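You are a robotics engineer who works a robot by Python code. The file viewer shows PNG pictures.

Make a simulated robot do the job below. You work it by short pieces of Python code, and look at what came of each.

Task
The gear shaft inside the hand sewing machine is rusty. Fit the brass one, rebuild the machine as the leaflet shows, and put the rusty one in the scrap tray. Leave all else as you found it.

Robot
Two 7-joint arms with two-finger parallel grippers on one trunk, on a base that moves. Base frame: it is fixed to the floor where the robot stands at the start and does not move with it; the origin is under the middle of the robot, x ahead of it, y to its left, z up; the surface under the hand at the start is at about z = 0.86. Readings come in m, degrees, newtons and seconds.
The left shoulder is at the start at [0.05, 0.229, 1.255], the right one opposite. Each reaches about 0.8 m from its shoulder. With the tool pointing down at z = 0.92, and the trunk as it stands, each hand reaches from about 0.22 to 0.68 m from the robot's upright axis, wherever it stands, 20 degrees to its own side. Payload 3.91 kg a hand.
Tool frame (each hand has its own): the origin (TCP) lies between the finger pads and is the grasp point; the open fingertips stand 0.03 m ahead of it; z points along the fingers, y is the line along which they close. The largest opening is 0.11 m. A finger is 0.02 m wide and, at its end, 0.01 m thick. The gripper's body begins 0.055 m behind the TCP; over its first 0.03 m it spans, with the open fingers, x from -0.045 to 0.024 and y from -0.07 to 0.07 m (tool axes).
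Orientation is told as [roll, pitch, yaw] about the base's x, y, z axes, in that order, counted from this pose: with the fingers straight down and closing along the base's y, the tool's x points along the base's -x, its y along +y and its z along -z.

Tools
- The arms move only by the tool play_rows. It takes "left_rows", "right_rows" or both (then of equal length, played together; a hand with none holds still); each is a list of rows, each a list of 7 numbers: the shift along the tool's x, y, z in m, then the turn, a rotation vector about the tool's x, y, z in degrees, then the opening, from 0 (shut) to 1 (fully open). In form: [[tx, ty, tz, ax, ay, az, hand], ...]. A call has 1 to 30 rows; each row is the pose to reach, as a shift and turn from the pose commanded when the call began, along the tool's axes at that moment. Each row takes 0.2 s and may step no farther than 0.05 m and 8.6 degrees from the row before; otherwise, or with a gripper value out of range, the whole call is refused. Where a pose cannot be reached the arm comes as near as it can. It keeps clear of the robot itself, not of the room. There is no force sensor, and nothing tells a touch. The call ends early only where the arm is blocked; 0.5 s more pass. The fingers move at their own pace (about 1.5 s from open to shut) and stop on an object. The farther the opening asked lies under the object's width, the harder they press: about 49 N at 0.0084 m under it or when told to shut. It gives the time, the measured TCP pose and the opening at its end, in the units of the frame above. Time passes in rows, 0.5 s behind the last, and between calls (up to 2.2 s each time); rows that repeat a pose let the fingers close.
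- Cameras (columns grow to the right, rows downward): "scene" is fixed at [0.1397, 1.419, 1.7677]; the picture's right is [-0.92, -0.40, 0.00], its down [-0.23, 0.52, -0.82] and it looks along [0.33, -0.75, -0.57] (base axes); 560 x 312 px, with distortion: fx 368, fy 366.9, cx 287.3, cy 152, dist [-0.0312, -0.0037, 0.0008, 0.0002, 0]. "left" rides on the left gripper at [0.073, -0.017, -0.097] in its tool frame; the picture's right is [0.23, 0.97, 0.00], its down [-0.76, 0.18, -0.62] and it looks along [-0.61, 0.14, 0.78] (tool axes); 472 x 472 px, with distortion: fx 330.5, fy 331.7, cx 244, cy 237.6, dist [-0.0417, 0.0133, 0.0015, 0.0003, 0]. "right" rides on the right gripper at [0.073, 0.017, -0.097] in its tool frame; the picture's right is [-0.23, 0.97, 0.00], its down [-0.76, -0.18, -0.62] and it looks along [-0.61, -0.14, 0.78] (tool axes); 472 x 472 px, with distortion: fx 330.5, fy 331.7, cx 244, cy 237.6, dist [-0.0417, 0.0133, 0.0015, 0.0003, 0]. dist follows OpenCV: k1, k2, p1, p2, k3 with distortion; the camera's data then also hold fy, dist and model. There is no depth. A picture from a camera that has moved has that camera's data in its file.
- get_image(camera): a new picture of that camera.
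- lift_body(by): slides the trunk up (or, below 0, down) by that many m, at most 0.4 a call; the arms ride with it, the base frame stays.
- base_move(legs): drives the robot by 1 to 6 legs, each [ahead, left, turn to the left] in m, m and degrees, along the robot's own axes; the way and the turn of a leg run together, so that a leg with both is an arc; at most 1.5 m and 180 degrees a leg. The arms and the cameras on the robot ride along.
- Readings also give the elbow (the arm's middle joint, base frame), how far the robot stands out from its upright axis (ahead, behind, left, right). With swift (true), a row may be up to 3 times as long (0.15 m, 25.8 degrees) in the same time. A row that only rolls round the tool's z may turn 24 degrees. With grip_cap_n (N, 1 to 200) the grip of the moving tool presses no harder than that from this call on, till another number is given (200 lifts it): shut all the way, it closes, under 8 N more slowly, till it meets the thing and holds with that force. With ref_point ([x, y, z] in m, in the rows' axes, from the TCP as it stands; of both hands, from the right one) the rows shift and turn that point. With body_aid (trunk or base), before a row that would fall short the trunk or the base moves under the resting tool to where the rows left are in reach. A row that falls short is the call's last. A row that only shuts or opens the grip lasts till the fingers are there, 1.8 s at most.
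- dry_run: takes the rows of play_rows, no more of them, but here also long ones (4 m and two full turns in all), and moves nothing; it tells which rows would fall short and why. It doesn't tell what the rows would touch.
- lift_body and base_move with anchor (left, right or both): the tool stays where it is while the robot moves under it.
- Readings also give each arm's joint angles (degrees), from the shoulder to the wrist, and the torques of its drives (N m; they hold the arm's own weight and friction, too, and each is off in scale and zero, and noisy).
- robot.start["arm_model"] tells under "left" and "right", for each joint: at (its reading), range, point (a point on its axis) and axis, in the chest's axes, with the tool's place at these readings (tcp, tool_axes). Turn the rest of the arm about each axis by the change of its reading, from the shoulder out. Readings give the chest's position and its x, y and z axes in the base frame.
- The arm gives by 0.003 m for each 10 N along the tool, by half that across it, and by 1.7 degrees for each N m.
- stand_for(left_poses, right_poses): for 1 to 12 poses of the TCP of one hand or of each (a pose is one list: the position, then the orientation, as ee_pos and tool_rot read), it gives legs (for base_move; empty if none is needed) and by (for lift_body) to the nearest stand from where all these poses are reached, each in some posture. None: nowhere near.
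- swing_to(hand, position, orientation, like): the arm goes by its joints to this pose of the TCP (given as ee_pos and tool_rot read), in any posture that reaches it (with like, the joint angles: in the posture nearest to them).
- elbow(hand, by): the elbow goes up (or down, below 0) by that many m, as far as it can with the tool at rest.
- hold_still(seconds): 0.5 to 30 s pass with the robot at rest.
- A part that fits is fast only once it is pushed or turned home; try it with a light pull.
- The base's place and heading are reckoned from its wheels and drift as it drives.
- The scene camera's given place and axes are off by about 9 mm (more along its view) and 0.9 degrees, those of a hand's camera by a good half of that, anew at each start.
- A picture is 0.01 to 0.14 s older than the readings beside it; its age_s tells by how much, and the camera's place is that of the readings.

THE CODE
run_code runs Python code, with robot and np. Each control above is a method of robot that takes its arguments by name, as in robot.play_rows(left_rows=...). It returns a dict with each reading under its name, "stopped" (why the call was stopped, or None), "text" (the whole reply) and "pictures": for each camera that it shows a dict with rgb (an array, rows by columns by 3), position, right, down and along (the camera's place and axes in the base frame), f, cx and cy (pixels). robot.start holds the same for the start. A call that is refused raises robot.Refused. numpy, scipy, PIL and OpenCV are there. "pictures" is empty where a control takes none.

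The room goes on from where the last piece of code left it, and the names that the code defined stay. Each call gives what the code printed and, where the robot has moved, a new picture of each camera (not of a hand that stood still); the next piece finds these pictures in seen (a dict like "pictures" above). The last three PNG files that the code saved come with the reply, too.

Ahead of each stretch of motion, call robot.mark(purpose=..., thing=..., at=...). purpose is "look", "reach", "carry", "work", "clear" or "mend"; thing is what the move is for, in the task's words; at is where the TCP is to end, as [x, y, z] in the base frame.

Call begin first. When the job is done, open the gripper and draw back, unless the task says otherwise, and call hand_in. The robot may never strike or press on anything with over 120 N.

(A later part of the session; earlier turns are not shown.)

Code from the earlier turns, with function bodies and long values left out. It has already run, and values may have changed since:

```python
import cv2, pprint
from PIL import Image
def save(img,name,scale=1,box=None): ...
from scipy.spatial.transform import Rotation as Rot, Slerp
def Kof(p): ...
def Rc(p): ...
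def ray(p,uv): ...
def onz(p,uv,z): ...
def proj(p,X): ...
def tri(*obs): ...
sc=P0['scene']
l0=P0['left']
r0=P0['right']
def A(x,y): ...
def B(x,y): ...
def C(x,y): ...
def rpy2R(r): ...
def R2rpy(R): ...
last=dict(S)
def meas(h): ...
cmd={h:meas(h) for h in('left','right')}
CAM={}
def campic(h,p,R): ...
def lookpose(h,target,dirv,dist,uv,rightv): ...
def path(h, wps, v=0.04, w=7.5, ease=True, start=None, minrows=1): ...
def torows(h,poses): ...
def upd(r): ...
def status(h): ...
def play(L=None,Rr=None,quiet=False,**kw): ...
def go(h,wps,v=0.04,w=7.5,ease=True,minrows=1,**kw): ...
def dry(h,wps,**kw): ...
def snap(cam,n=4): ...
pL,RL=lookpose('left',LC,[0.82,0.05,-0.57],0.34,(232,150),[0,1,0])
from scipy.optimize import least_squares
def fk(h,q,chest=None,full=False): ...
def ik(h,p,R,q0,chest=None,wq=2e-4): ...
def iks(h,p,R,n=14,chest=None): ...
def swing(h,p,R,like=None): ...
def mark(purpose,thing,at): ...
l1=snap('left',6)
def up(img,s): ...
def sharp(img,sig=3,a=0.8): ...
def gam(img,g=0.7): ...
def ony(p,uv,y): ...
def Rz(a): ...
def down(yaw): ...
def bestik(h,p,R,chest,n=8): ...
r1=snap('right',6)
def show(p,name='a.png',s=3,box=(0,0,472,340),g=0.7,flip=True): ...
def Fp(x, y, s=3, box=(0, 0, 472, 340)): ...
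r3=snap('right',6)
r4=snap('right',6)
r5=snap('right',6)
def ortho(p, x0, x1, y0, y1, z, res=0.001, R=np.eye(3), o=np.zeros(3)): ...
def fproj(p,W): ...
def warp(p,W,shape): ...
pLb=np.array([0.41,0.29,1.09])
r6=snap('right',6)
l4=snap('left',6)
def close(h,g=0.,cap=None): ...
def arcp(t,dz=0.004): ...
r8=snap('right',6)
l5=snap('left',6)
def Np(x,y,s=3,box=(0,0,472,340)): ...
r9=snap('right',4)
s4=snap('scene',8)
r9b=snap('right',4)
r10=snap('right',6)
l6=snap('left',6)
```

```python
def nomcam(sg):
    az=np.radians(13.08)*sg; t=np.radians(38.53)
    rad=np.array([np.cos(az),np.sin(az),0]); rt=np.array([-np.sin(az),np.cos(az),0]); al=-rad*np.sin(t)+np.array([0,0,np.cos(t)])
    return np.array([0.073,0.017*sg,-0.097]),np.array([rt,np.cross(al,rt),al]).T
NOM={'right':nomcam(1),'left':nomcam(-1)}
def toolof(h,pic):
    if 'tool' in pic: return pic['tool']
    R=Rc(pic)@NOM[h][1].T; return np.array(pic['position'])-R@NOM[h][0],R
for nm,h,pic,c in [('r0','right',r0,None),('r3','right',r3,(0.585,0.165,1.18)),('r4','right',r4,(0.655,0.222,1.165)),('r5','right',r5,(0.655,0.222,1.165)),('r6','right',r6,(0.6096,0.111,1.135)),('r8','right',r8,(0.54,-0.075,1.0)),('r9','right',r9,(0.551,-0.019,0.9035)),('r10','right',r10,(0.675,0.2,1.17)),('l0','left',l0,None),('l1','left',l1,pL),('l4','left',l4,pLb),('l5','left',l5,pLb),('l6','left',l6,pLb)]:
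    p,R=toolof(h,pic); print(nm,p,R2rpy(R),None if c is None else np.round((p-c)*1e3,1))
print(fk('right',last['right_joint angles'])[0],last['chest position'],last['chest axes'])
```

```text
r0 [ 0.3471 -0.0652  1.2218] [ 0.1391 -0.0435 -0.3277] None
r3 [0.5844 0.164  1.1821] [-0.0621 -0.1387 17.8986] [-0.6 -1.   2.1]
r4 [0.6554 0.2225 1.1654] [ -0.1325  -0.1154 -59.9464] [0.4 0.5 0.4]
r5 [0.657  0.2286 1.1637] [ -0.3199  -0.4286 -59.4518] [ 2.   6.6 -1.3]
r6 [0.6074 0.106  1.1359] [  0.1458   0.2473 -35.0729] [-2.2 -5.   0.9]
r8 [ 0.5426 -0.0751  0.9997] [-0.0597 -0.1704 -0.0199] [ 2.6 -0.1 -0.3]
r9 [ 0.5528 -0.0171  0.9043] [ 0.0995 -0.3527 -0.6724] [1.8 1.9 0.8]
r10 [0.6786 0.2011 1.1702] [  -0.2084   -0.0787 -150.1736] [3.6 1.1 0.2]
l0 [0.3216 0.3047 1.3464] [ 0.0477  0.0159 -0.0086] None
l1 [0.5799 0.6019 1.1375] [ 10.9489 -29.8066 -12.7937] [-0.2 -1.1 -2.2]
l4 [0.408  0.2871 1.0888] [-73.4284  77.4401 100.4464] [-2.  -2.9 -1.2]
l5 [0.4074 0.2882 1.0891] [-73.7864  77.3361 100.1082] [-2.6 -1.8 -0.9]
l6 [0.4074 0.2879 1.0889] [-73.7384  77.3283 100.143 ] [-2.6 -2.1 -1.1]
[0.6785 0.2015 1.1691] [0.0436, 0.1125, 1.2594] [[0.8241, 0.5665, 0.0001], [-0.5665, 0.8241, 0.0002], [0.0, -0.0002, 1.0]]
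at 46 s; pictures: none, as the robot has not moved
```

```python
nut,res=tri((r10,Fp(680,561)),(l6,Np(906,231)));print(nut,res,onz(r10,Fp(680,561),1.075))
cmd['right']=(cmd['right'][0]+np.array([0.0025,0.001,0]),cmd['right'][1])
nut=onz(r10,Fp(680,561),1.075)
pn=np.array([nut[0],nut[1],1.12])
print(dry('right',[(pn,down(-270),0.4)],w=8.3)['stopped'])
mark('reach','thumb nut',pn)
go('right',[(pn,down(-270),0.4)],w=8.3)
```

```text
[0.6663 0.1997 1.0691] [0.0028 0.0028] [0.6681 0.1978 1.075 ]
16 every row is in reach
None
right pos [0.6679 0.1976 1.1174] rot [0.0, 0.0, 89.8] w 0.0439 err mm [-0.2 -0.2 -2.6] deg [ 0.   0.  -0.2] 
  q [97.3, 41.1, -92.7, 71.5, -85.5, 93.7, 155.0] tq [15.03, -1.18, 5.33, -0.45, -0.02, -0.06, 0.08] t 49.4
at 49 s; pictures: scene, right
```

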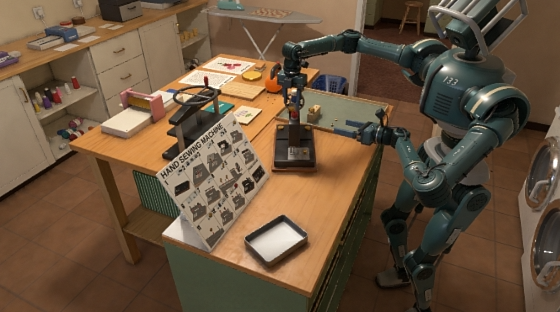

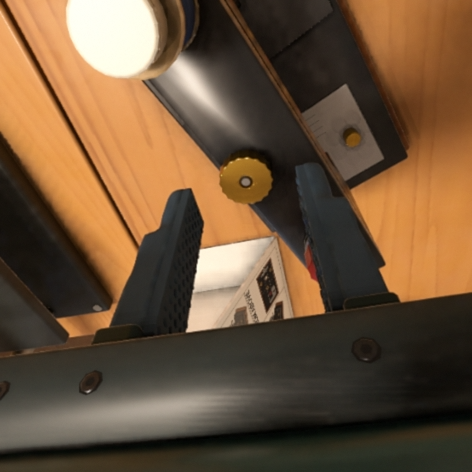

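```python
r11=snap('right',6); l7=snap('left',6)
def zoom(p,box,s,name=None,g=0.7,marks=None,grid=10):
    im=up(gam(p['rgb'][box[1]:box[3],box[0]:box[2]],g),s).copy()
    if grid:
        for x in range(-(-box[0]//grid)*grid,box[2],grid):
            X=int((x-box[0]+.5)*s); cv2.line(im,(X,0),(X,8),(0,255,255),1); cv2.putText(im,str(x),(X-12,20),0,0.4,(0,255,255),1)
        for y in range(-(-box[1]//grid)*grid,box[3],grid):
            Y=int((y-box[1]+.5)*s); cv2.line(im,(0,Y),(8,Y),(0,255,255),1); cv2.putText(im,str(y),(10,Y+4),0,0.4,(0,255,255),1)
    if marks is not None:
        for u_,v_ in marks: cv2.circle(im,(int(round((u_-box[0]+.5)*s-.5)),int(round((v_-box[1]+.5)*s-.5))),2,(0,255,0),-1)
    if name: Image.fromarray(im).save(name)
    return im
def tpts(h,pic,pts):
    p,R=toolof(h,pic); return proj(pic,np.array(pts)@R.T+p)
def fing(w): return [(x,y*w/2,0.03) for x in(.01,-.01) for y in(1,-1)]
m=tpts('right',r11,fing(0.0439)+[(0,0,0.03),(0,0,0.045)]);print(m)
zoom(r11,(150,130,350,260),7,'a.png',marks=m,g=0.55)
m=tpts('right',r3,fing(0.1097));print(m)
Image.fromarray(np.hstack([zoom(r1,(80,180,170,270),8,marks=m,g=.5),zoom(r1,(350,130,440,220),8,marks=m,g=.5)])).save('b.png')
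zoom(l7,(220,0,430,140),7,'c.png')
```

```text
[[289.9079 160.414 ]
 [189.4567 181.6586]
 [296.2647 200.4164]
 [203.2518 218.456 ]
 [243.9156 191.1585]
 [243.9237 175.0517]]
[[370.5772 143.7887]
 [120.1741 196.672 ]
 [370.5152 186.2033]
 [138.6067 231.1508]]
at 49 s; pictures: a.png, b.png, c.png
```

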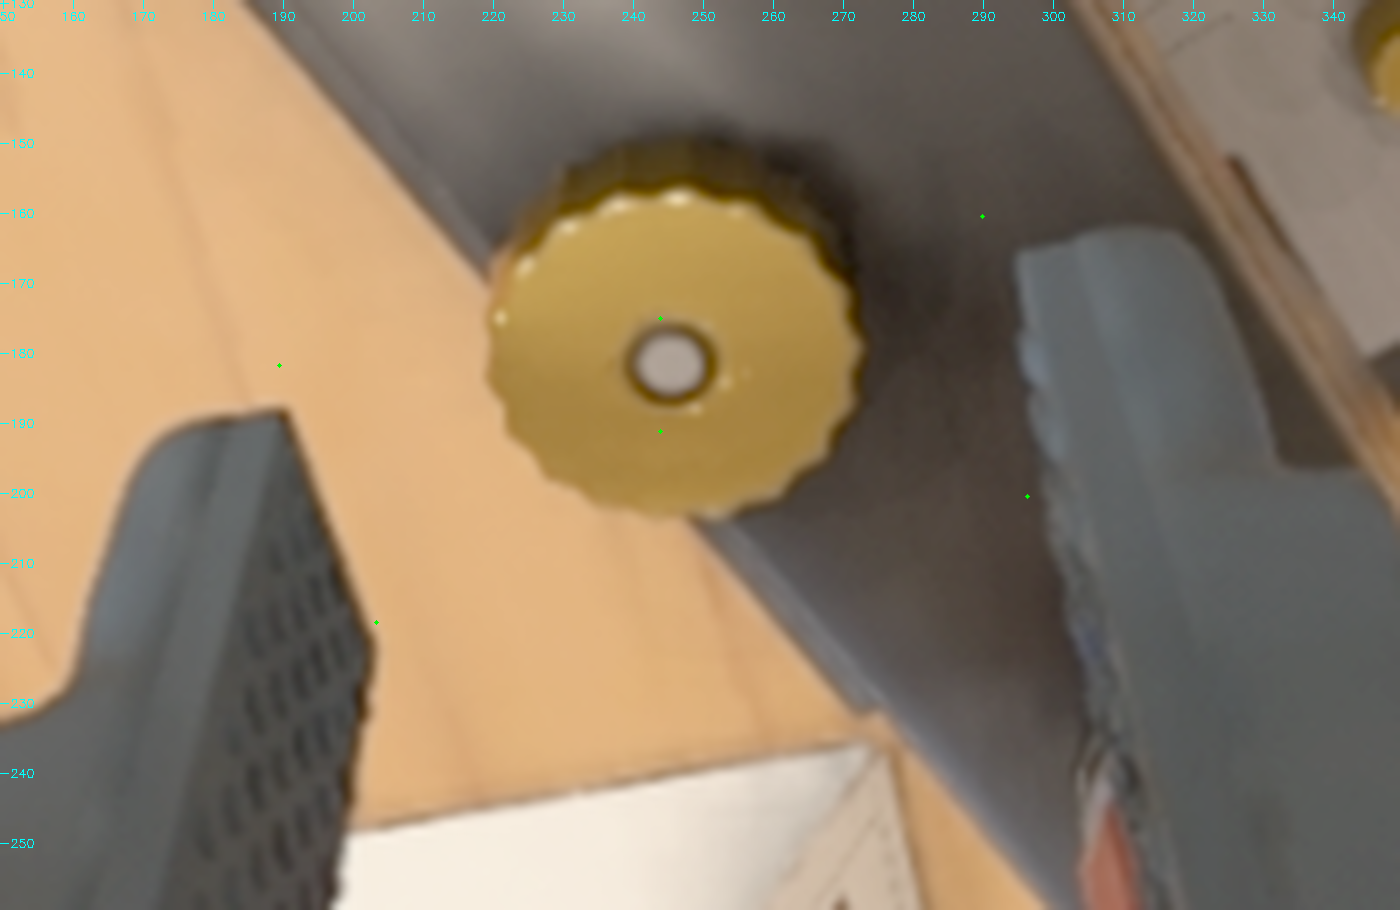

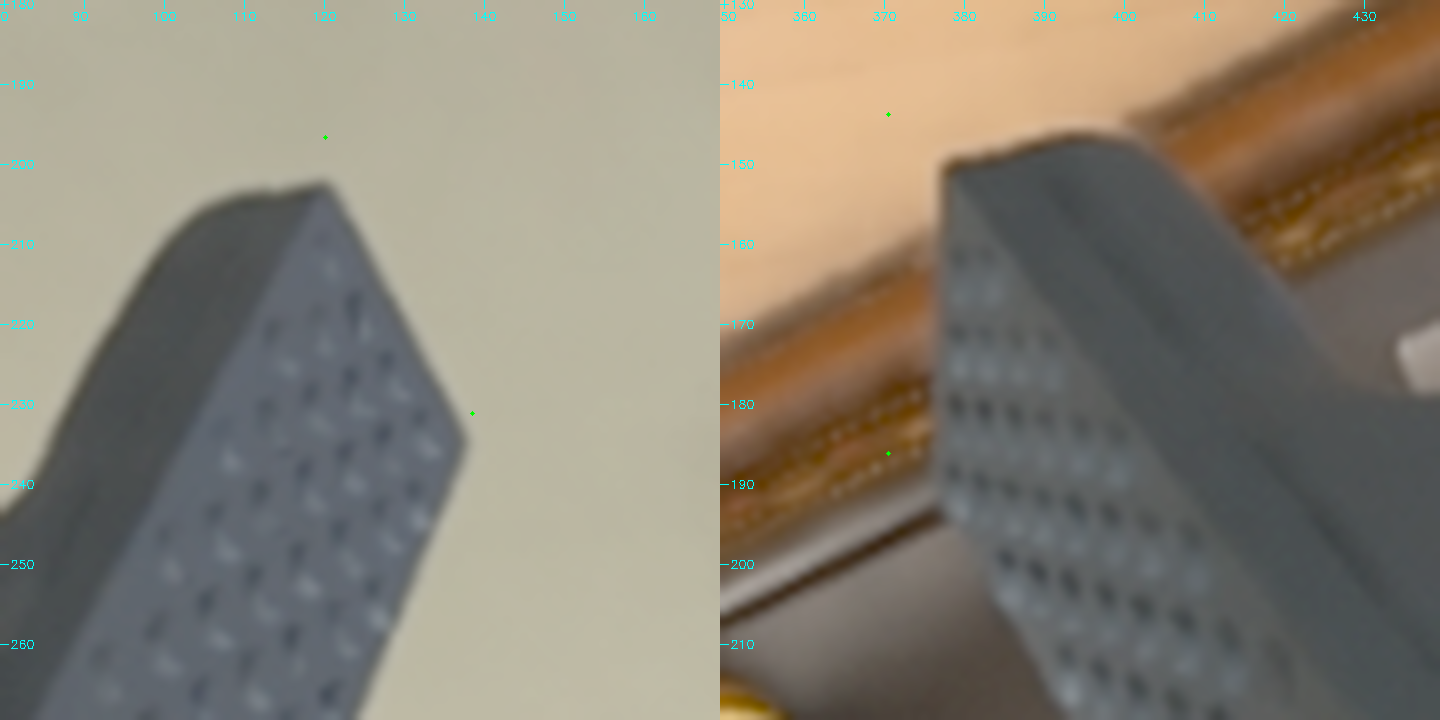

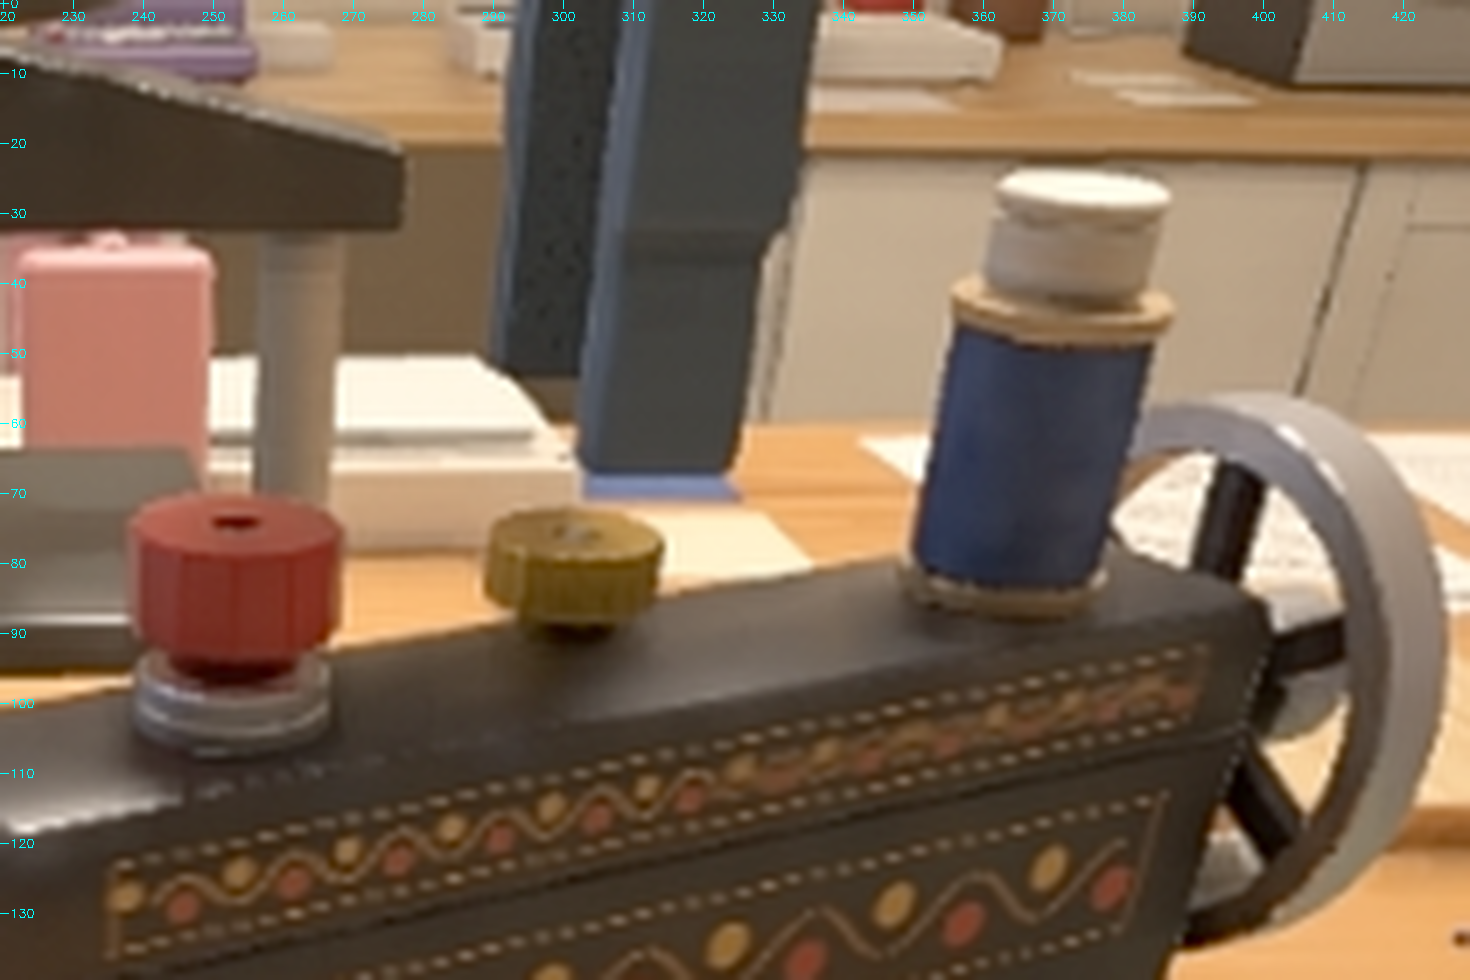

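```python
V={}  # name:(hand,pic,machine state,mat state)
for n in('r2','r3','r4'): V[n]=('right',globals()[n],'M0','T0')
for n in('r5','r6'): V[n]=('right',globals()[n],'M1','T1')
V['l4']=('left',l4,'M1','T1'); V['r8']=('right',r8,'M2','T1'); V['l5']=('left',l5,'M2','T1')
V['r9']=('right',r9,'M2','T2'); V['r10']=('right',r10,'M2','T2'); V['r11']=('right',r11,'M2','T2'); V['l7']=('left',l7,'M2','T2')
OBS=[]
def ob(v,conv,**kw):
    for k,uv in kw.items(): OBS.append((v,k,np.array(conv(*uv) if conv else uv,float)))
ob('r2',Fp,m_nut=(1054,37),m_fnut=(1184,376),m_red=(906,33),m_bedWF=(1300,434),m_bedNF=(697,461),m_bedNB=(682,213),m_plNF=(724,421),m_plWF=(905,414),m_ftNF=(1030,428))
ob('r3',Fp,m_nut=(549,327),m_fnut=(882,671),m_red=(283,407),m_cap=(857,173),m_bedWF=(1046,689),m_bedNF=(217,1000),m_plNF=(254,914),m_plWF=(518,821),m_ftNF=(692,802),m_ftWF=(1006,684),t_peg1=(1377,964))
ob('r4',Fp,m_nut=(678,504),m_fnut=(839,459),m_bnut=(520,492),m_red=(799,824),m_cap=(693,107),m_bedWF=(851,361),m_bedWB=(476,395),m_ftNB=(484,715),m_ftNF=(924,663),t_peg2=(1034,181))
ob('r5',Fp,m_nut=(879,190),m_bnut=(583,380),m_bedWB=(471,346),m_bedNB=(964,965),m_bedNF=(1268,640),m_ftNB=(668,555),m_plNB=(1056,800),m_plNF=(1208,640),m_plWB=(870,602),t_peg2=(1038,127))
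ob('r6',Fp,m_nut=(552,419),m_red=(712,735),m_bnut=(417,461),m_fnut=(752,395),m_bedWB=(366,368),m_bedWF=(758,297),m_ftNB=(394,699),m_ftNF=(857,594),t_peg1=(1106,411),t_peg2=(1177,333),t_blkfoot=(899,331),t_blktop=(915,266))
ob('r8',Fp,t_peg1=(838,492),t_peg2=(1067,457),t_blkfoot=(692,252),t_blktop=(692,140))
ob('r9',Fp,t_peg1=(1000,250),t_peg2=(1320,196))
ob('r10',Fp,m_nut=(680,561),m_red=(982,452),m_cap=(251,440),m_bnut=(399,950),m_bedNB=(1167,940),m_ftNB=(661,990),m_plNB=(1068,760),m_plWB=(819,790),t_peg2=(83,352),t_peg1=(187,385))
ob('r11',None,m_nut=(245.3,181.4))
ob('l4',Np,m_red=(1238,279),m_cap=(1311,82),m_bnut=(1040,488),m_fnut=(1297,563),m_bedNB=(792,812),m_plNB=(953,842),m_ftNB=(957,581),m_bedWF=(1337,552))
ob('l5',Np,m_red=(763,224),m_nut=(906,229),m_cap=(1125,82),m_bedNB=(497,635),m_bedNF=(655,893),m_bedWF=(1250,641),m_plNB=(572,694),m_plNF=(668,836),m_plWF=(868,753),m_plWB=(752,632),m_ftNB=(808,533),m_ftNF=(1010,716))
ob('l7',None,m_red=(253.2,74.0),m_nut=(301.8,75.8),m_cap=(374.5,26.7))
FING=[('right',0.0439,1,1,(294.7,165.5)),('right',0.0439,1,-1,(190.7,187.8)),('right',0.0439,-1,-1,(203.3,221.5)),('right',.1097,1,1,(377.2,149.8)),('right',.1097,-1,1,(376.8,193.8)),('right',.1097,1,-1,(120.4,202.0)),('right',.1097,-1,-1,(137.9,234.5)),
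      ('left',.1099,1,-1,Np(330,449)),('left',.1099,1,1,Np(1100,612)),('left',.1099,-1,1,Np(1046,710))]
ST={'M0':np.array([0.652,0.199,23.8]),'M1':np.array([0.634,0.093,55.]),'M2':np.array([0.657,0.193,23.]),'T0':np.array([0.6,-0.2,0.]),'T1':np.array([0.6,-0.24,-4.]),'T2':np.array([0.605,-0.195,0])}
HE={h:np.zeros(6) for h in NOM}; PT={}; DV={}; FG=np.array([0.0093,0.03,0.0])
def camof(h,he=None):
    he=HE[h] if he is None else he
    return NOM[h][0]+he[:3],Rot.from_rotvec(he[3:]).as_matrix()@NOM[h][1]
def mkpic(h,pic,tp,tR,he=None):
    c,M=camof(h,he); M=tR@M; d=dict(pic); d.update(position=tp+tR@c,right=M[:,0],down=M[:,1],along=M[:,2],tool=(tp,tR)); return d
def qproj(pic,pos,M,W):
    Y=(np.atleast_2d(W)-pos)@M;x=Y[:,0]/Y[:,2];y=Y[:,1]/Y[:,2];q=x*x+y*y;k1,k2,p1,p2,_=pic['dist'];f=1+k1*q+k2*q*q
    return np.c_[(x*f+2*p1*x*y+p2*(q+2*x*x))*pic['f']+pic['cx'],(y*f+p1*(q+2*y*y)+2*p2*x*y)*pic['fy']+pic['cy']]
def rz(a):
    a=np.radians(a);c,s=np.cos(a),np.sin(a);return np.array([[c,-s,0],[s,c,0],[0,0,1]])
def b2w(st,x): return np.array(x)@rz(st[2]).T+[st[0],st[1],0]
def w2b(st,x): return (np.array(x)-[st[0],st[1],0])@rz(st[2])
def stof(v,k): return V[v][2] if k[0]=='m' else V[v][3]
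def BA(verbose=True,thr=1.5):
    global FG
    vs=[v for v in V if any(o[0]==v for o in OBS)]; T={v:toolof(V[v][0],V[v][1]) for v in vs}
    ks=sorted({o[1] for o in OBS}); ks=[k for k in ks if sum(o[1]==k for o in OBS)>1]; O=[o for o in OBS if o[1] in ks]
    for k in ks:
        if k not in PT:
            A_=np.zeros((3,3));b_=np.zeros(3)
            for v,kk,uv in O:
                if kk==k:
                    o,d=ray(mkpic(V[v][0],V[v][1],*T[v]),uv);st=ST[stof(v,k)];o=w2b(st,o);d=d@rz(st[2]);M=np.eye(3)-np.outer(d,d);A_+=M;b_+=M@o
            PT[k]=np.linalg.solve(A_+1e-6*np.eye(3),b_+1e-6*np.array([0,0,1.]))
    ss=[s for s in ST if s not in('M0','T0')]
    x0=np.r_[HE['right'],HE['left'],FG,np.concatenate([ST[s] for s in ss]),np.concatenate([DV.get(v,np.zeros(6)) for v in vs]),np.concatenate([PT[k] for k in ks])]
    def unpack(x):
        i=15;st=dict(ST)
        for s in ss: st[s]=x[i:i+3];i+=3
        dv={v:x[i+6*j:i+6*j+6] for j,v in enumerate(vs)};i+=6*len(vs)
        return {'right':x[:6],'left':x[6:12]},x[12:15],st,dv,{k:x[i+3*j:i+3*j+3] for j,k in enumerate(ks)}
    byv={v:[o for o in O if o[0]==v] for v in vs}
    def f(x,det=False):
        he,fg,st,dv,pt=unpack(x);cm={h:camof(h,he[h]) for h in he};r=[];D=[]
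        for v in vs:
            if not byv[v]: continue
            h=V[v][0];tp=T[v][0]+dv[v][:3];tR=Rot.from_rotvec(dv[v][3:]).as_matrix()@T[v][1]
            W=np.array([b2w(st[stof(v,k)],pt[k]) for _,k,_ in byv[v]])
            e=qproj(V[v][1],tp+tR@cm[h][0],tR@cm[h][1],W)-np.array([o[2] for o in byv[v]]);r.append(e.ravel()/0.5)
            if det: D+=[(v,o[1],ee) for o,ee in zip(byv[v],e)]
        for h,w,sx,sy,uv in FING:
            e=qproj(r0,*cm[h],[sx*fg[0],sy*(w/2+fg[2]),fg[1]])[0]-uv;r.append(e/0.6)
            if det: D.append((h,'fing',e))
        if det: return D
        r=np.concatenate(r); r=np.sign(r)*np.sqrt(2*4*(np.sqrt(1+r*r/4)-1))
        pr=[he[h]/np.r_[[.003]*3,[.005]*3] for h in he]+[(fg-[.0095,.03,0])/[.001,.0007,.001]]+[dv[v]/np.r_[[.0009]*3,[.0015]*3] for v in vs]+[(st[s]-ST[s])/[.1,.1,20] for s in ss]
        return np.r_[r,np.concatenate(pr)]
    s=least_squares(f,x0,x_scale='jac',max_nfev=25)
    he,fg,st,dv,pt=unpack(s.x);HE.update(he);ST.update(st);DV.update(dv);PT.update(pt);FG=fg
    if verbose:
        sd=np.sqrt(np.diag(np.linalg.inv(s.jac.T@s.jac)))
        print('cost',s.cost,'n',len(O));
        for j,h in enumerate(he): print(h,he[h][:3]*1e3,np.degrees(he[h][3:]),'sd',sd[6*j:6*j+3]*1e3)
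        print('fg',fg)
        for v,k,e in f(s.x,True):
            if np.linalg.norm(e)>thr: print('  ',v,k,e)
def cal(v):
    h,pic=V[v][:2];tp,tR=toolof(h,pic);d=DV.get(v,np.zeros(6));return mkpic(h,pic,tp+d[:3],Rot.from_rotvec(d[3:]).as_matrix()@tR)
BA()
print(ST)
for k in PT: print(k,PT[k])
for v in DV: print(v,DV[v][:3]*1e3,np.degrees(DV[v][3:]))
tp,tR=cal('r11')['tool']; print('nut in tool',tR.T@(b2w(ST['M2'],PT['m_nut'])-tp),'world',b2w(ST['M2'],PT['m_nut']),tp,cmd['right'][0])
```

```text
cost 67.81678263100852 n 91
right [ 1.3615 -0.4403  3.4476] [ 0.3513 -0.1372 -0.2199] sd [0.4279 0.2633 0.7636]
left [0.8551 1.3175 2.6756] [-0.0811  0.3147 -0.0252] sd [0.5005 0.3961 0.837 ]
fg [0.0096 0.0302 0.0006]
   r10 m_bedNB [ 0.4499 -1.4391]
   right fing [-0.4725 -2.8099]
{'M0': array([ 0.652,  0.199, 23.8  ]), 'M1': array([ 0.6339,  0.0966, 55.4131]), 'M2': array([ 0.6587,  0.1951, 23.0069]), 'T0': array([ 0.6, -0.2,  0. ]), 'T1': array([ 0.5992, -0.2471, -5.5791]), 'T2': array([ 0.6031, -0.1958, -3.0374])}
m_bedNB [0.079  0.1466 0.9058]
m_bedNF [-0.0828  0.1467  0.9067]
m_bedWB [ 0.0793 -0.1463  0.906 ]
m_bedWF [-0.0826 -0.1456  0.9082]
m_bnut [ 0.0584 -0.0844  0.9317]
m_cap [-0.0012 -0.0753  1.1136]
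m_fnut [-0.0615 -0.0857  0.9293]
m_ftNB [ 0.0736 -0.0108  0.9156]
m_ftNF [-0.0772 -0.0104  0.9155]
m_nut [0.0103 0.0002 1.0724]
m_plNB [0.0229 0.1332 0.9085]
m_plNF [-0.0634  0.1329  0.9091]
m_plWB [0.0233 0.047  0.909 ]
m_plWF [-0.0627  0.0463  0.909 ]
m_red [-0.0026  0.0649  1.0846]
t_blkfoot [0.0517 0.144  0.8678]
t_blktop [0.0527 0.1445 0.9122]
t_peg1 [-0.0396  0.1208  0.8796]
t_peg2 [-0.0379  0.0619  0.88  ]
r2 [-0.5103 -0.1286 -0.2648] [-0.0155  0.0338 -0.0065]
r3 [ 0.2011 -0.2199 -0.6835] [ 0.0257 -0.0026 -0.0617]
r4 [ 0.3092  0.3482 -0.6285] [ 0.0036 -0.028   0.0555]
r5 [-0.2541 -0.0034 -0.2398] [0.0036 0.002  0.0362]
r6 [0.1635 0.8729 0.0687] [-0.1104 -0.0356 -0.0608]
l4 [0.1473 0.0203 0.165 ] [-0.0336  0.0096  0.0212]
r8 [-0.0565 -0.8894  0.3668] [-0.0213  0.0052 -0.0041]
l5 [-0.3465 -0.2793  0.5247] [ 0.071  -0.0269 -0.0416]
r9 [ 0.3294  1.3609 -0.5959] [0.0059 0.0005 0.0123]
r10 [0.1615 0.005  1.1789] [-0.0091 -0.065   0.0136]
r11 [-0.2745 -0.1894 -0.1367] [-0.0014  0.0021  0.0001]
l7 [ 0.1303 -0.8974  0.2451] [-0.0029 -0.0084 -0.0224]
nut in tool [-0.0018 -0.0009  0.0468] world [0.6681 0.1993 1.0724] [0.6672 0.1975 1.1192] [0.6681 0.1978 1.12  ]
at 49 s; pictures: none, as the robot has not moved
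```

```python
nutw=b2w(ST['M2'],PT['m_nut'])
pN=cmd['right'][0]+(nutw-tp)+np.array([0,0,0.0205]); print(pN)
mark('reach','thumb nut',pN)
go('right',[((pN[0],pN[1],1.108),None,0.36),(pN,None,0.33)],v=0.01)
close('right',0)
r12=snap('right',4); l8=snap('left',6)
zoom(r12,(150,130,350,260),7,'a.png',g=0.55); zoom(l8,(220,0,430,140),7,'c.png')
```

```text
[0.6689 0.1995 1.0937]
right pos [0.6678 0.1987 1.0935] rot [0.1, 0.1, 89.8] w 0.0358 err mm [-1.1 -0.8 -0.2] deg [-0.1  0.1 -0.2] 
  q [94.8, 41.0, -93.2, 71.6, -86.5, 91.1, 155.1] tq [15.45, -0.14, 5.34, 0.27, -0.04, -0.07, 0.13] t 51.0
right pos [0.6679 0.1987 1.0934] rot [0.1, 0.0, 89.8] w 0.0246 err mm [-1.  -0.8 -0.3] deg [ 0.   0.1 -0.2] 
  q [94.8, 41.0, -93.2, 71.6, -86.5, 91.1, 155.1] tq [15.74, -0.58, 5.37, 0.15, -0.07, 0.0, 0.14] t 51.6
at 52 s; pictures: scene, right, a.png, c.png
```

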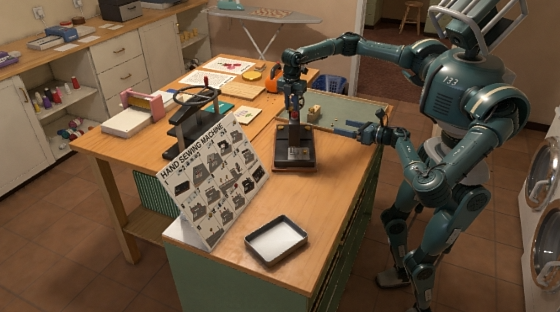

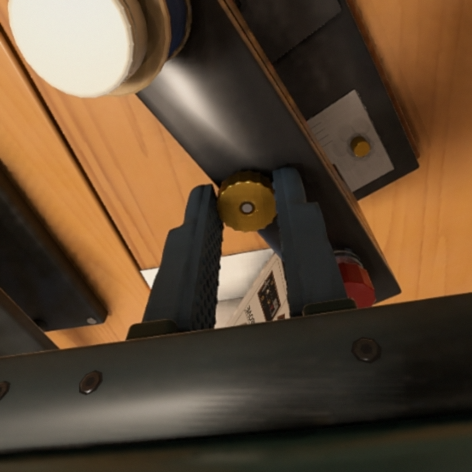

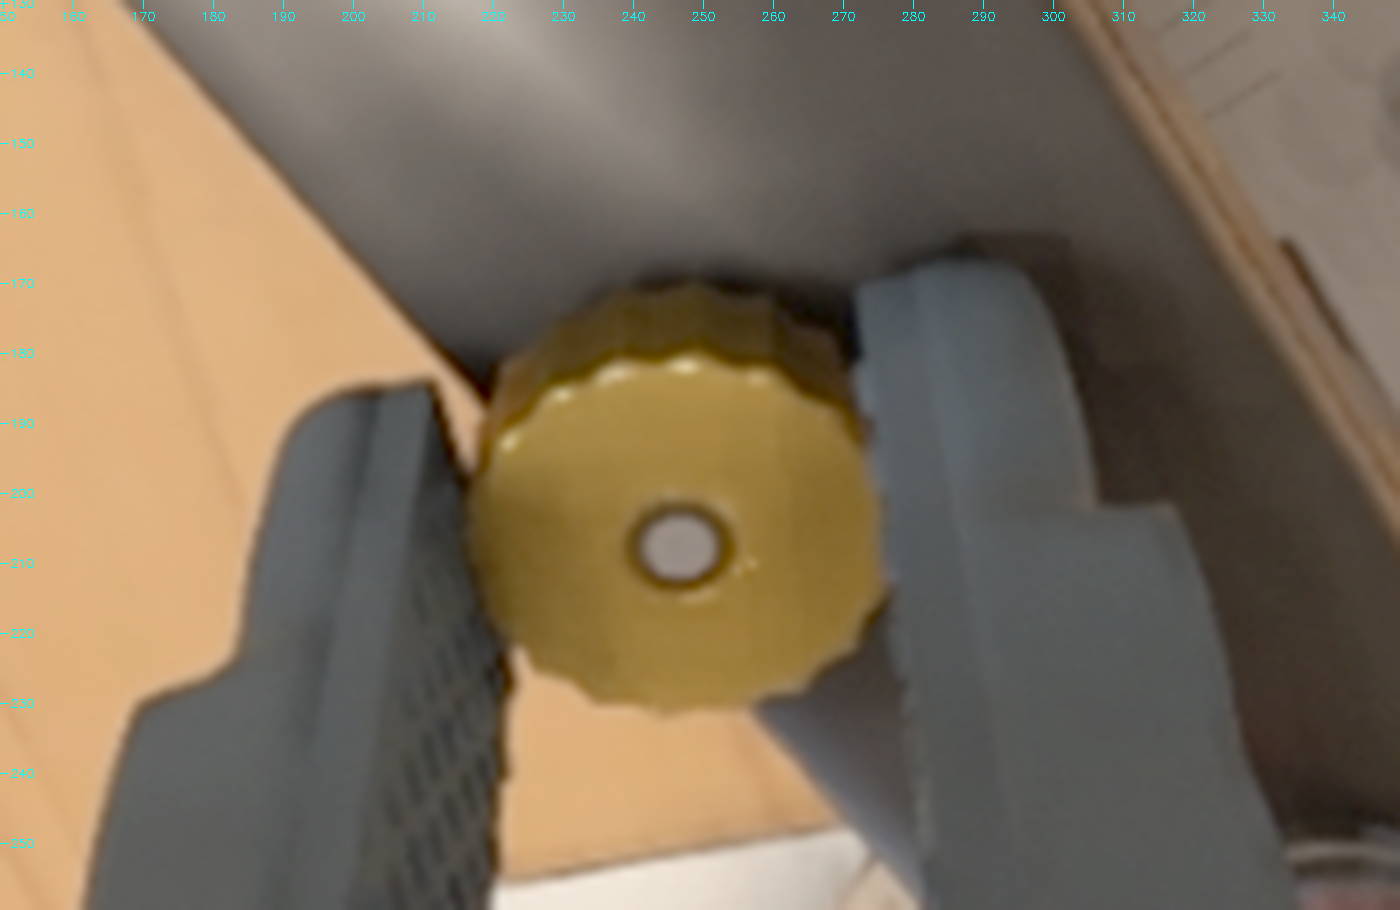

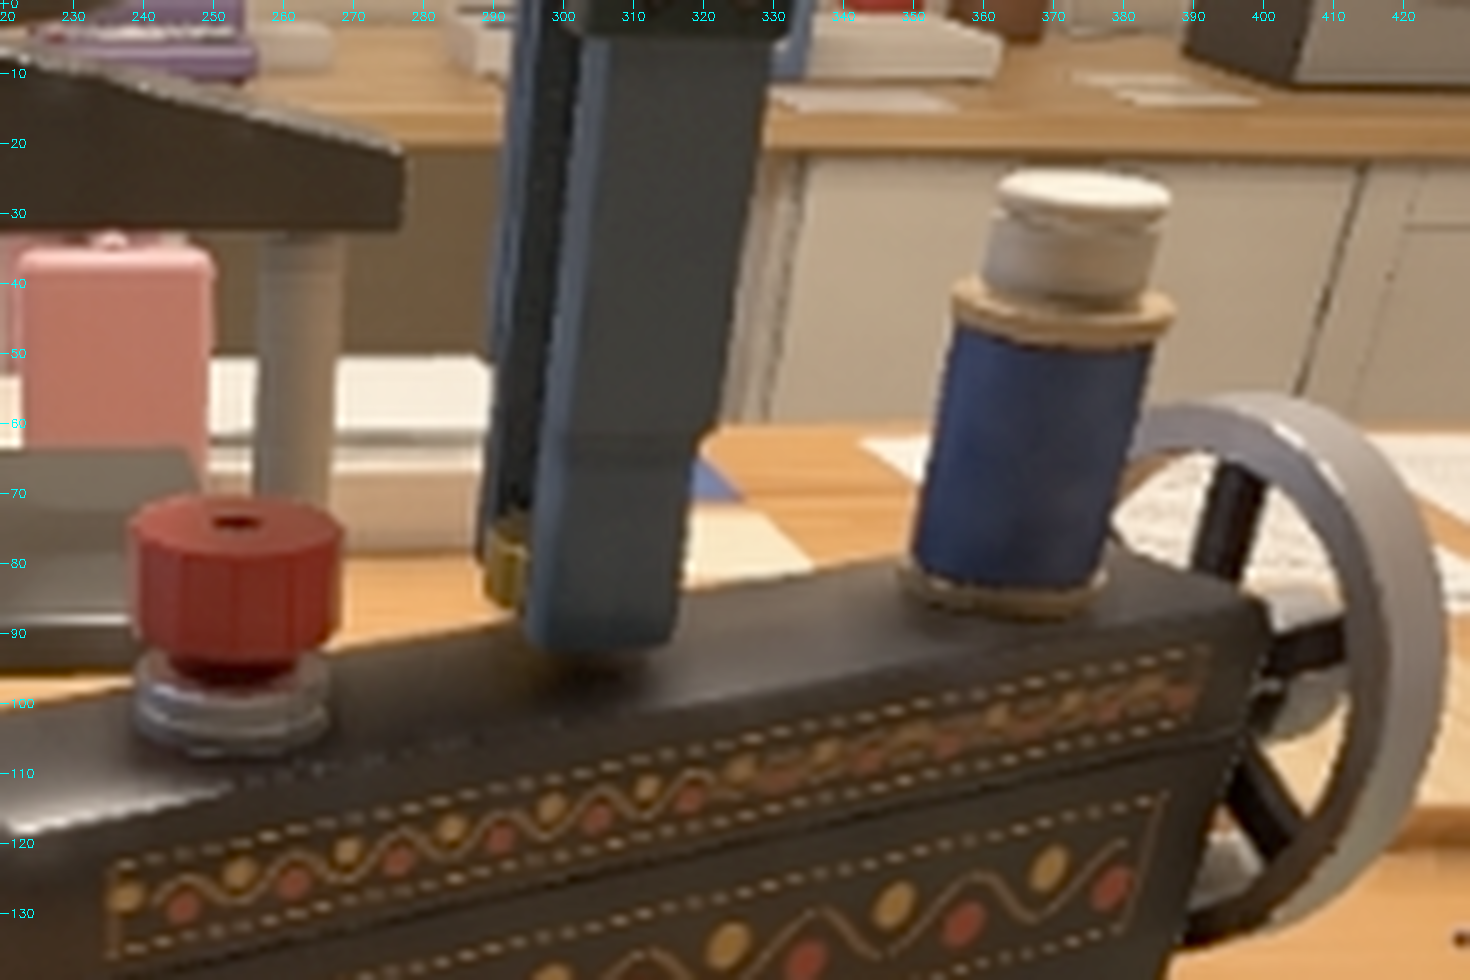

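```python
def roll_rows(h,y0,y1,p0,p1,g,step=22,soft=True):
    d=abs(y1-y0); n=int(np.ceil(d/step+ (1.3 if soft else 0))); sp=np.ones(n)
    if soft and n>3: sp[0]=.3;sp[1]=.7;sp[-1]=.7
    t=np.cumsum(sp)/sp.sum()
    return [(np.array(p0)+(np.array(p1)-p0)*x,down(y0+(y1-y0)*x),g) for x in t]
mark('work','thumb nut',pN)
play(Rr=roll_rows('right',-270,-90,pN,pN+[0,0,0.001],0))
r13=snap('right',4); l9=snap('left',6)
zoom(r13,(150,130,350,260),7,'a.png',g=0.55); zoom(l9,(220,0,430,140),7,'c.png')
```

```text
right pos [0.6678 0.1986 1.0938] rot [0.1, 0.0, -89.9] w 0.0244 err mm [-1.1 -0.9 -0.9] deg [ 0.  -0.1  0.1] 
  q [91.7, 41.2, -89.2, 71.9, -89.5, 92.2, -24.9] tq [15.31, -2.11, 5.84, 0.72, 0.32, -0.31, 0.09] t 54.0
at 54 s; pictures: scene, right, a.png, c.png
```

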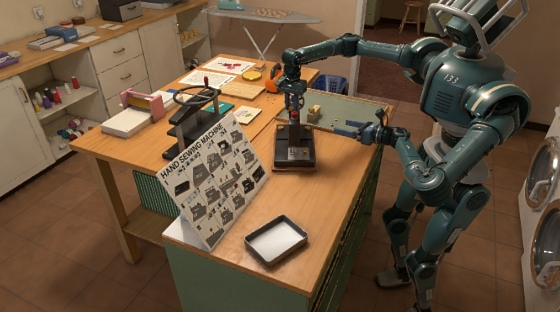

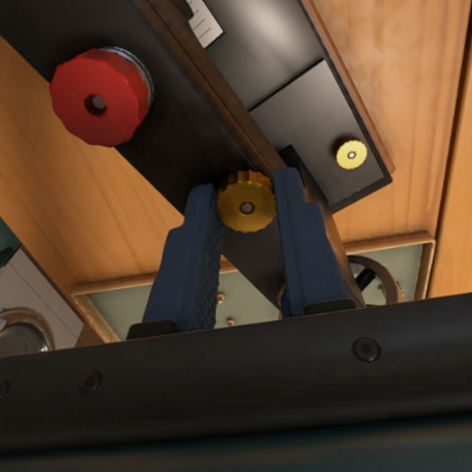

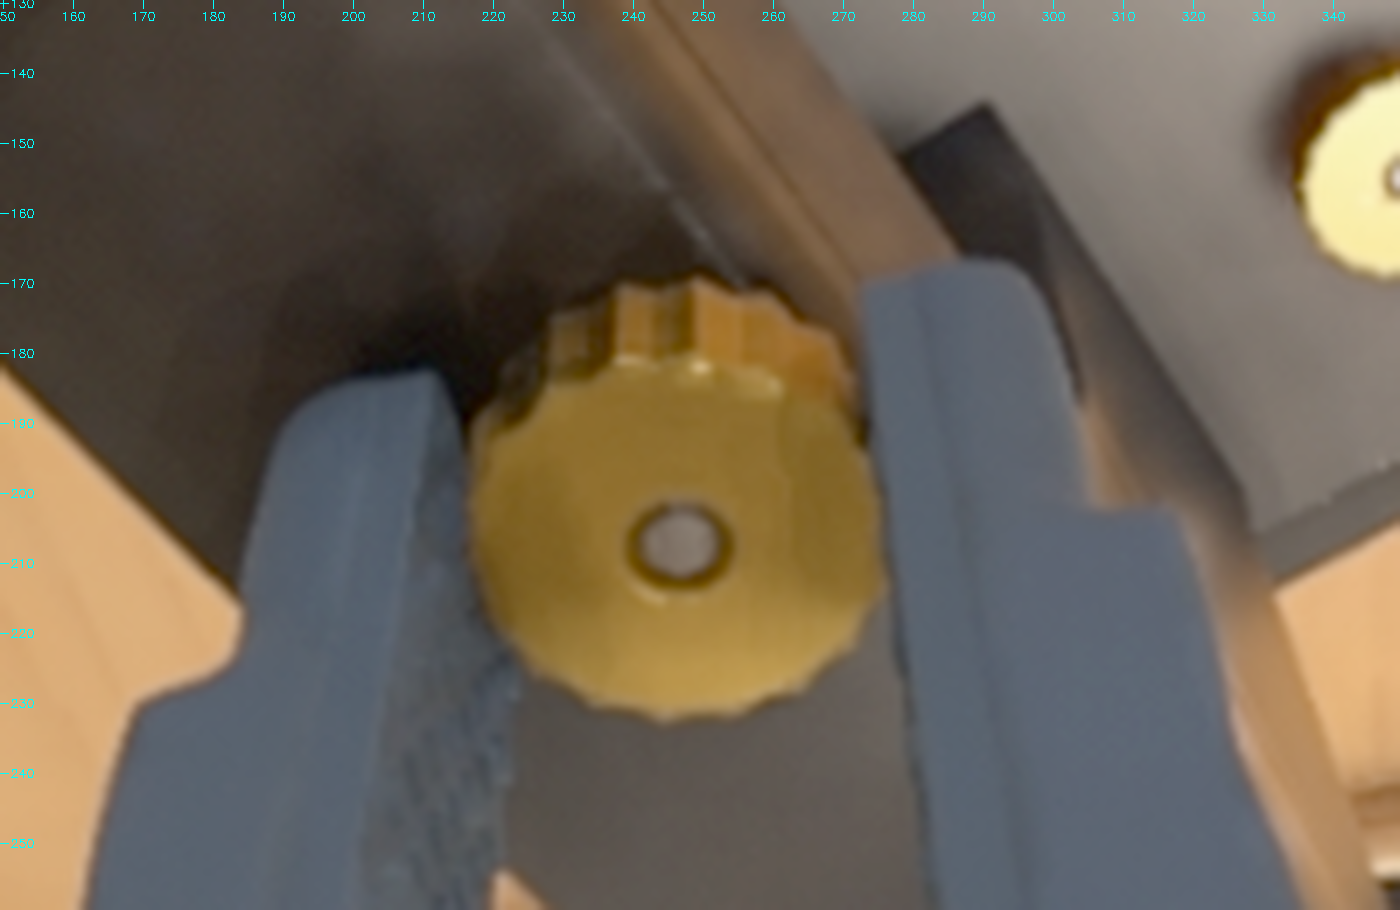

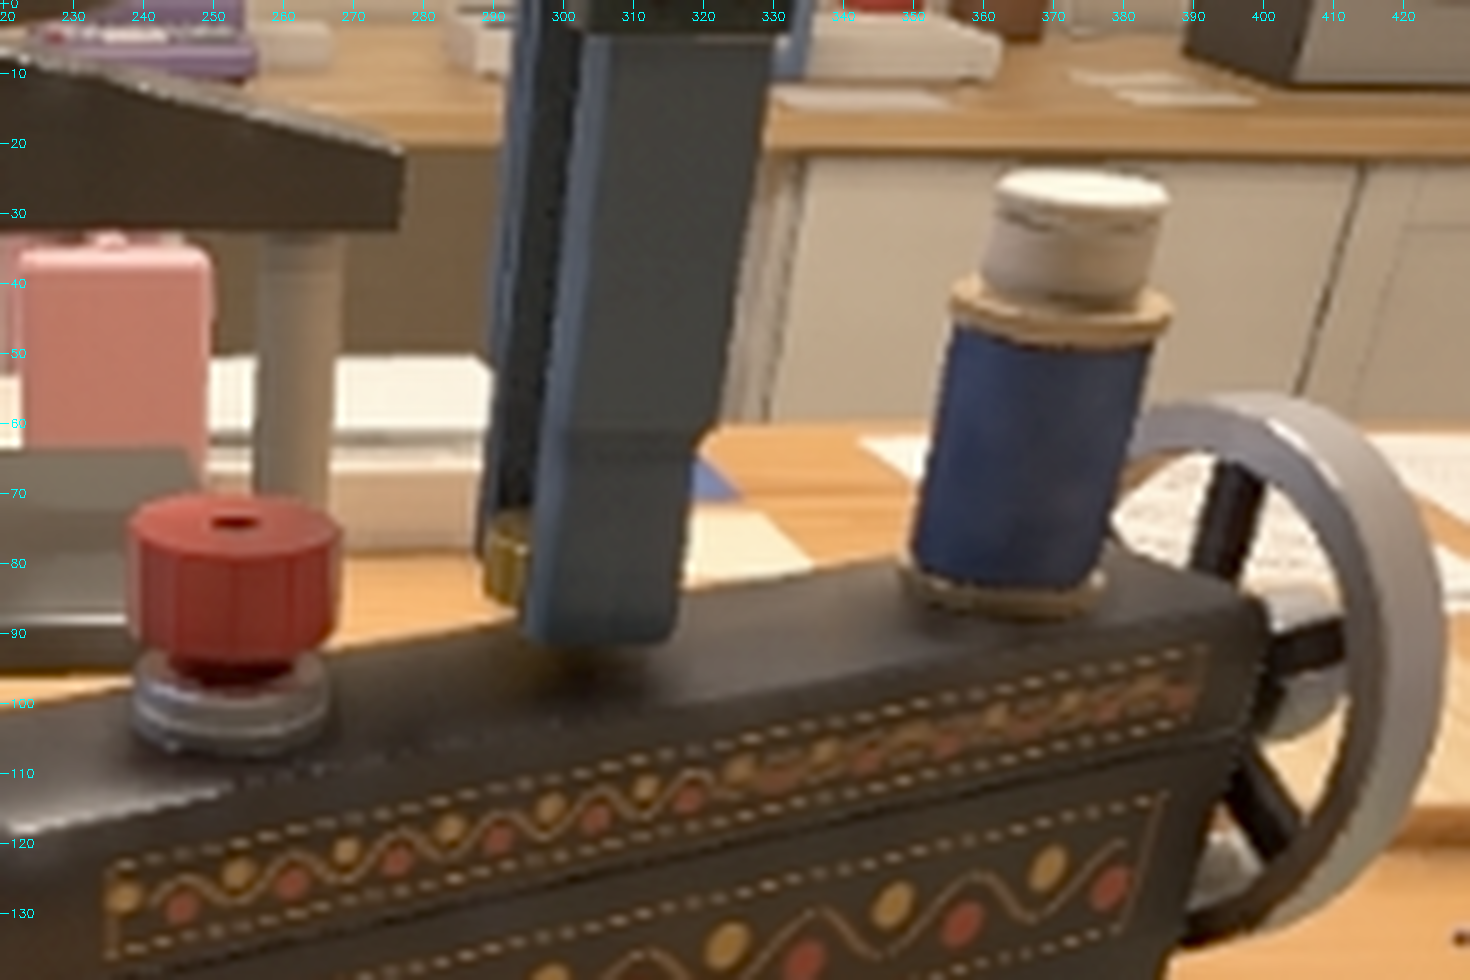

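```python
play(Rr=roll_rows('right',-90,50,cmd['right'][0],pN+[0,0,0.0035],0))
r14=snap('right',4); l10=snap('left',6)
zoom(r14,(150,130,350,260),7,'a.png',g=0.55); zoom(l10,(220,0,430,140),7,'c.png')
```

```text
right pos [0.6694 0.1988 1.0959] rot [0.1, 0.0, 50.1] w 0.0244 err mm [ 0.5 -0.7 -1.3] deg [0.06 0.08 0.1 ] 
  q [90.5, 41.2, -87.0, 71.9, -90.6, 93.3, -164.8] tq [19.89, -0.39, 7.81, 0.18, -0.37, -0.18, 0.18] t 56.0
at 56 s; pictures: scene, right, a.png, c.png
```

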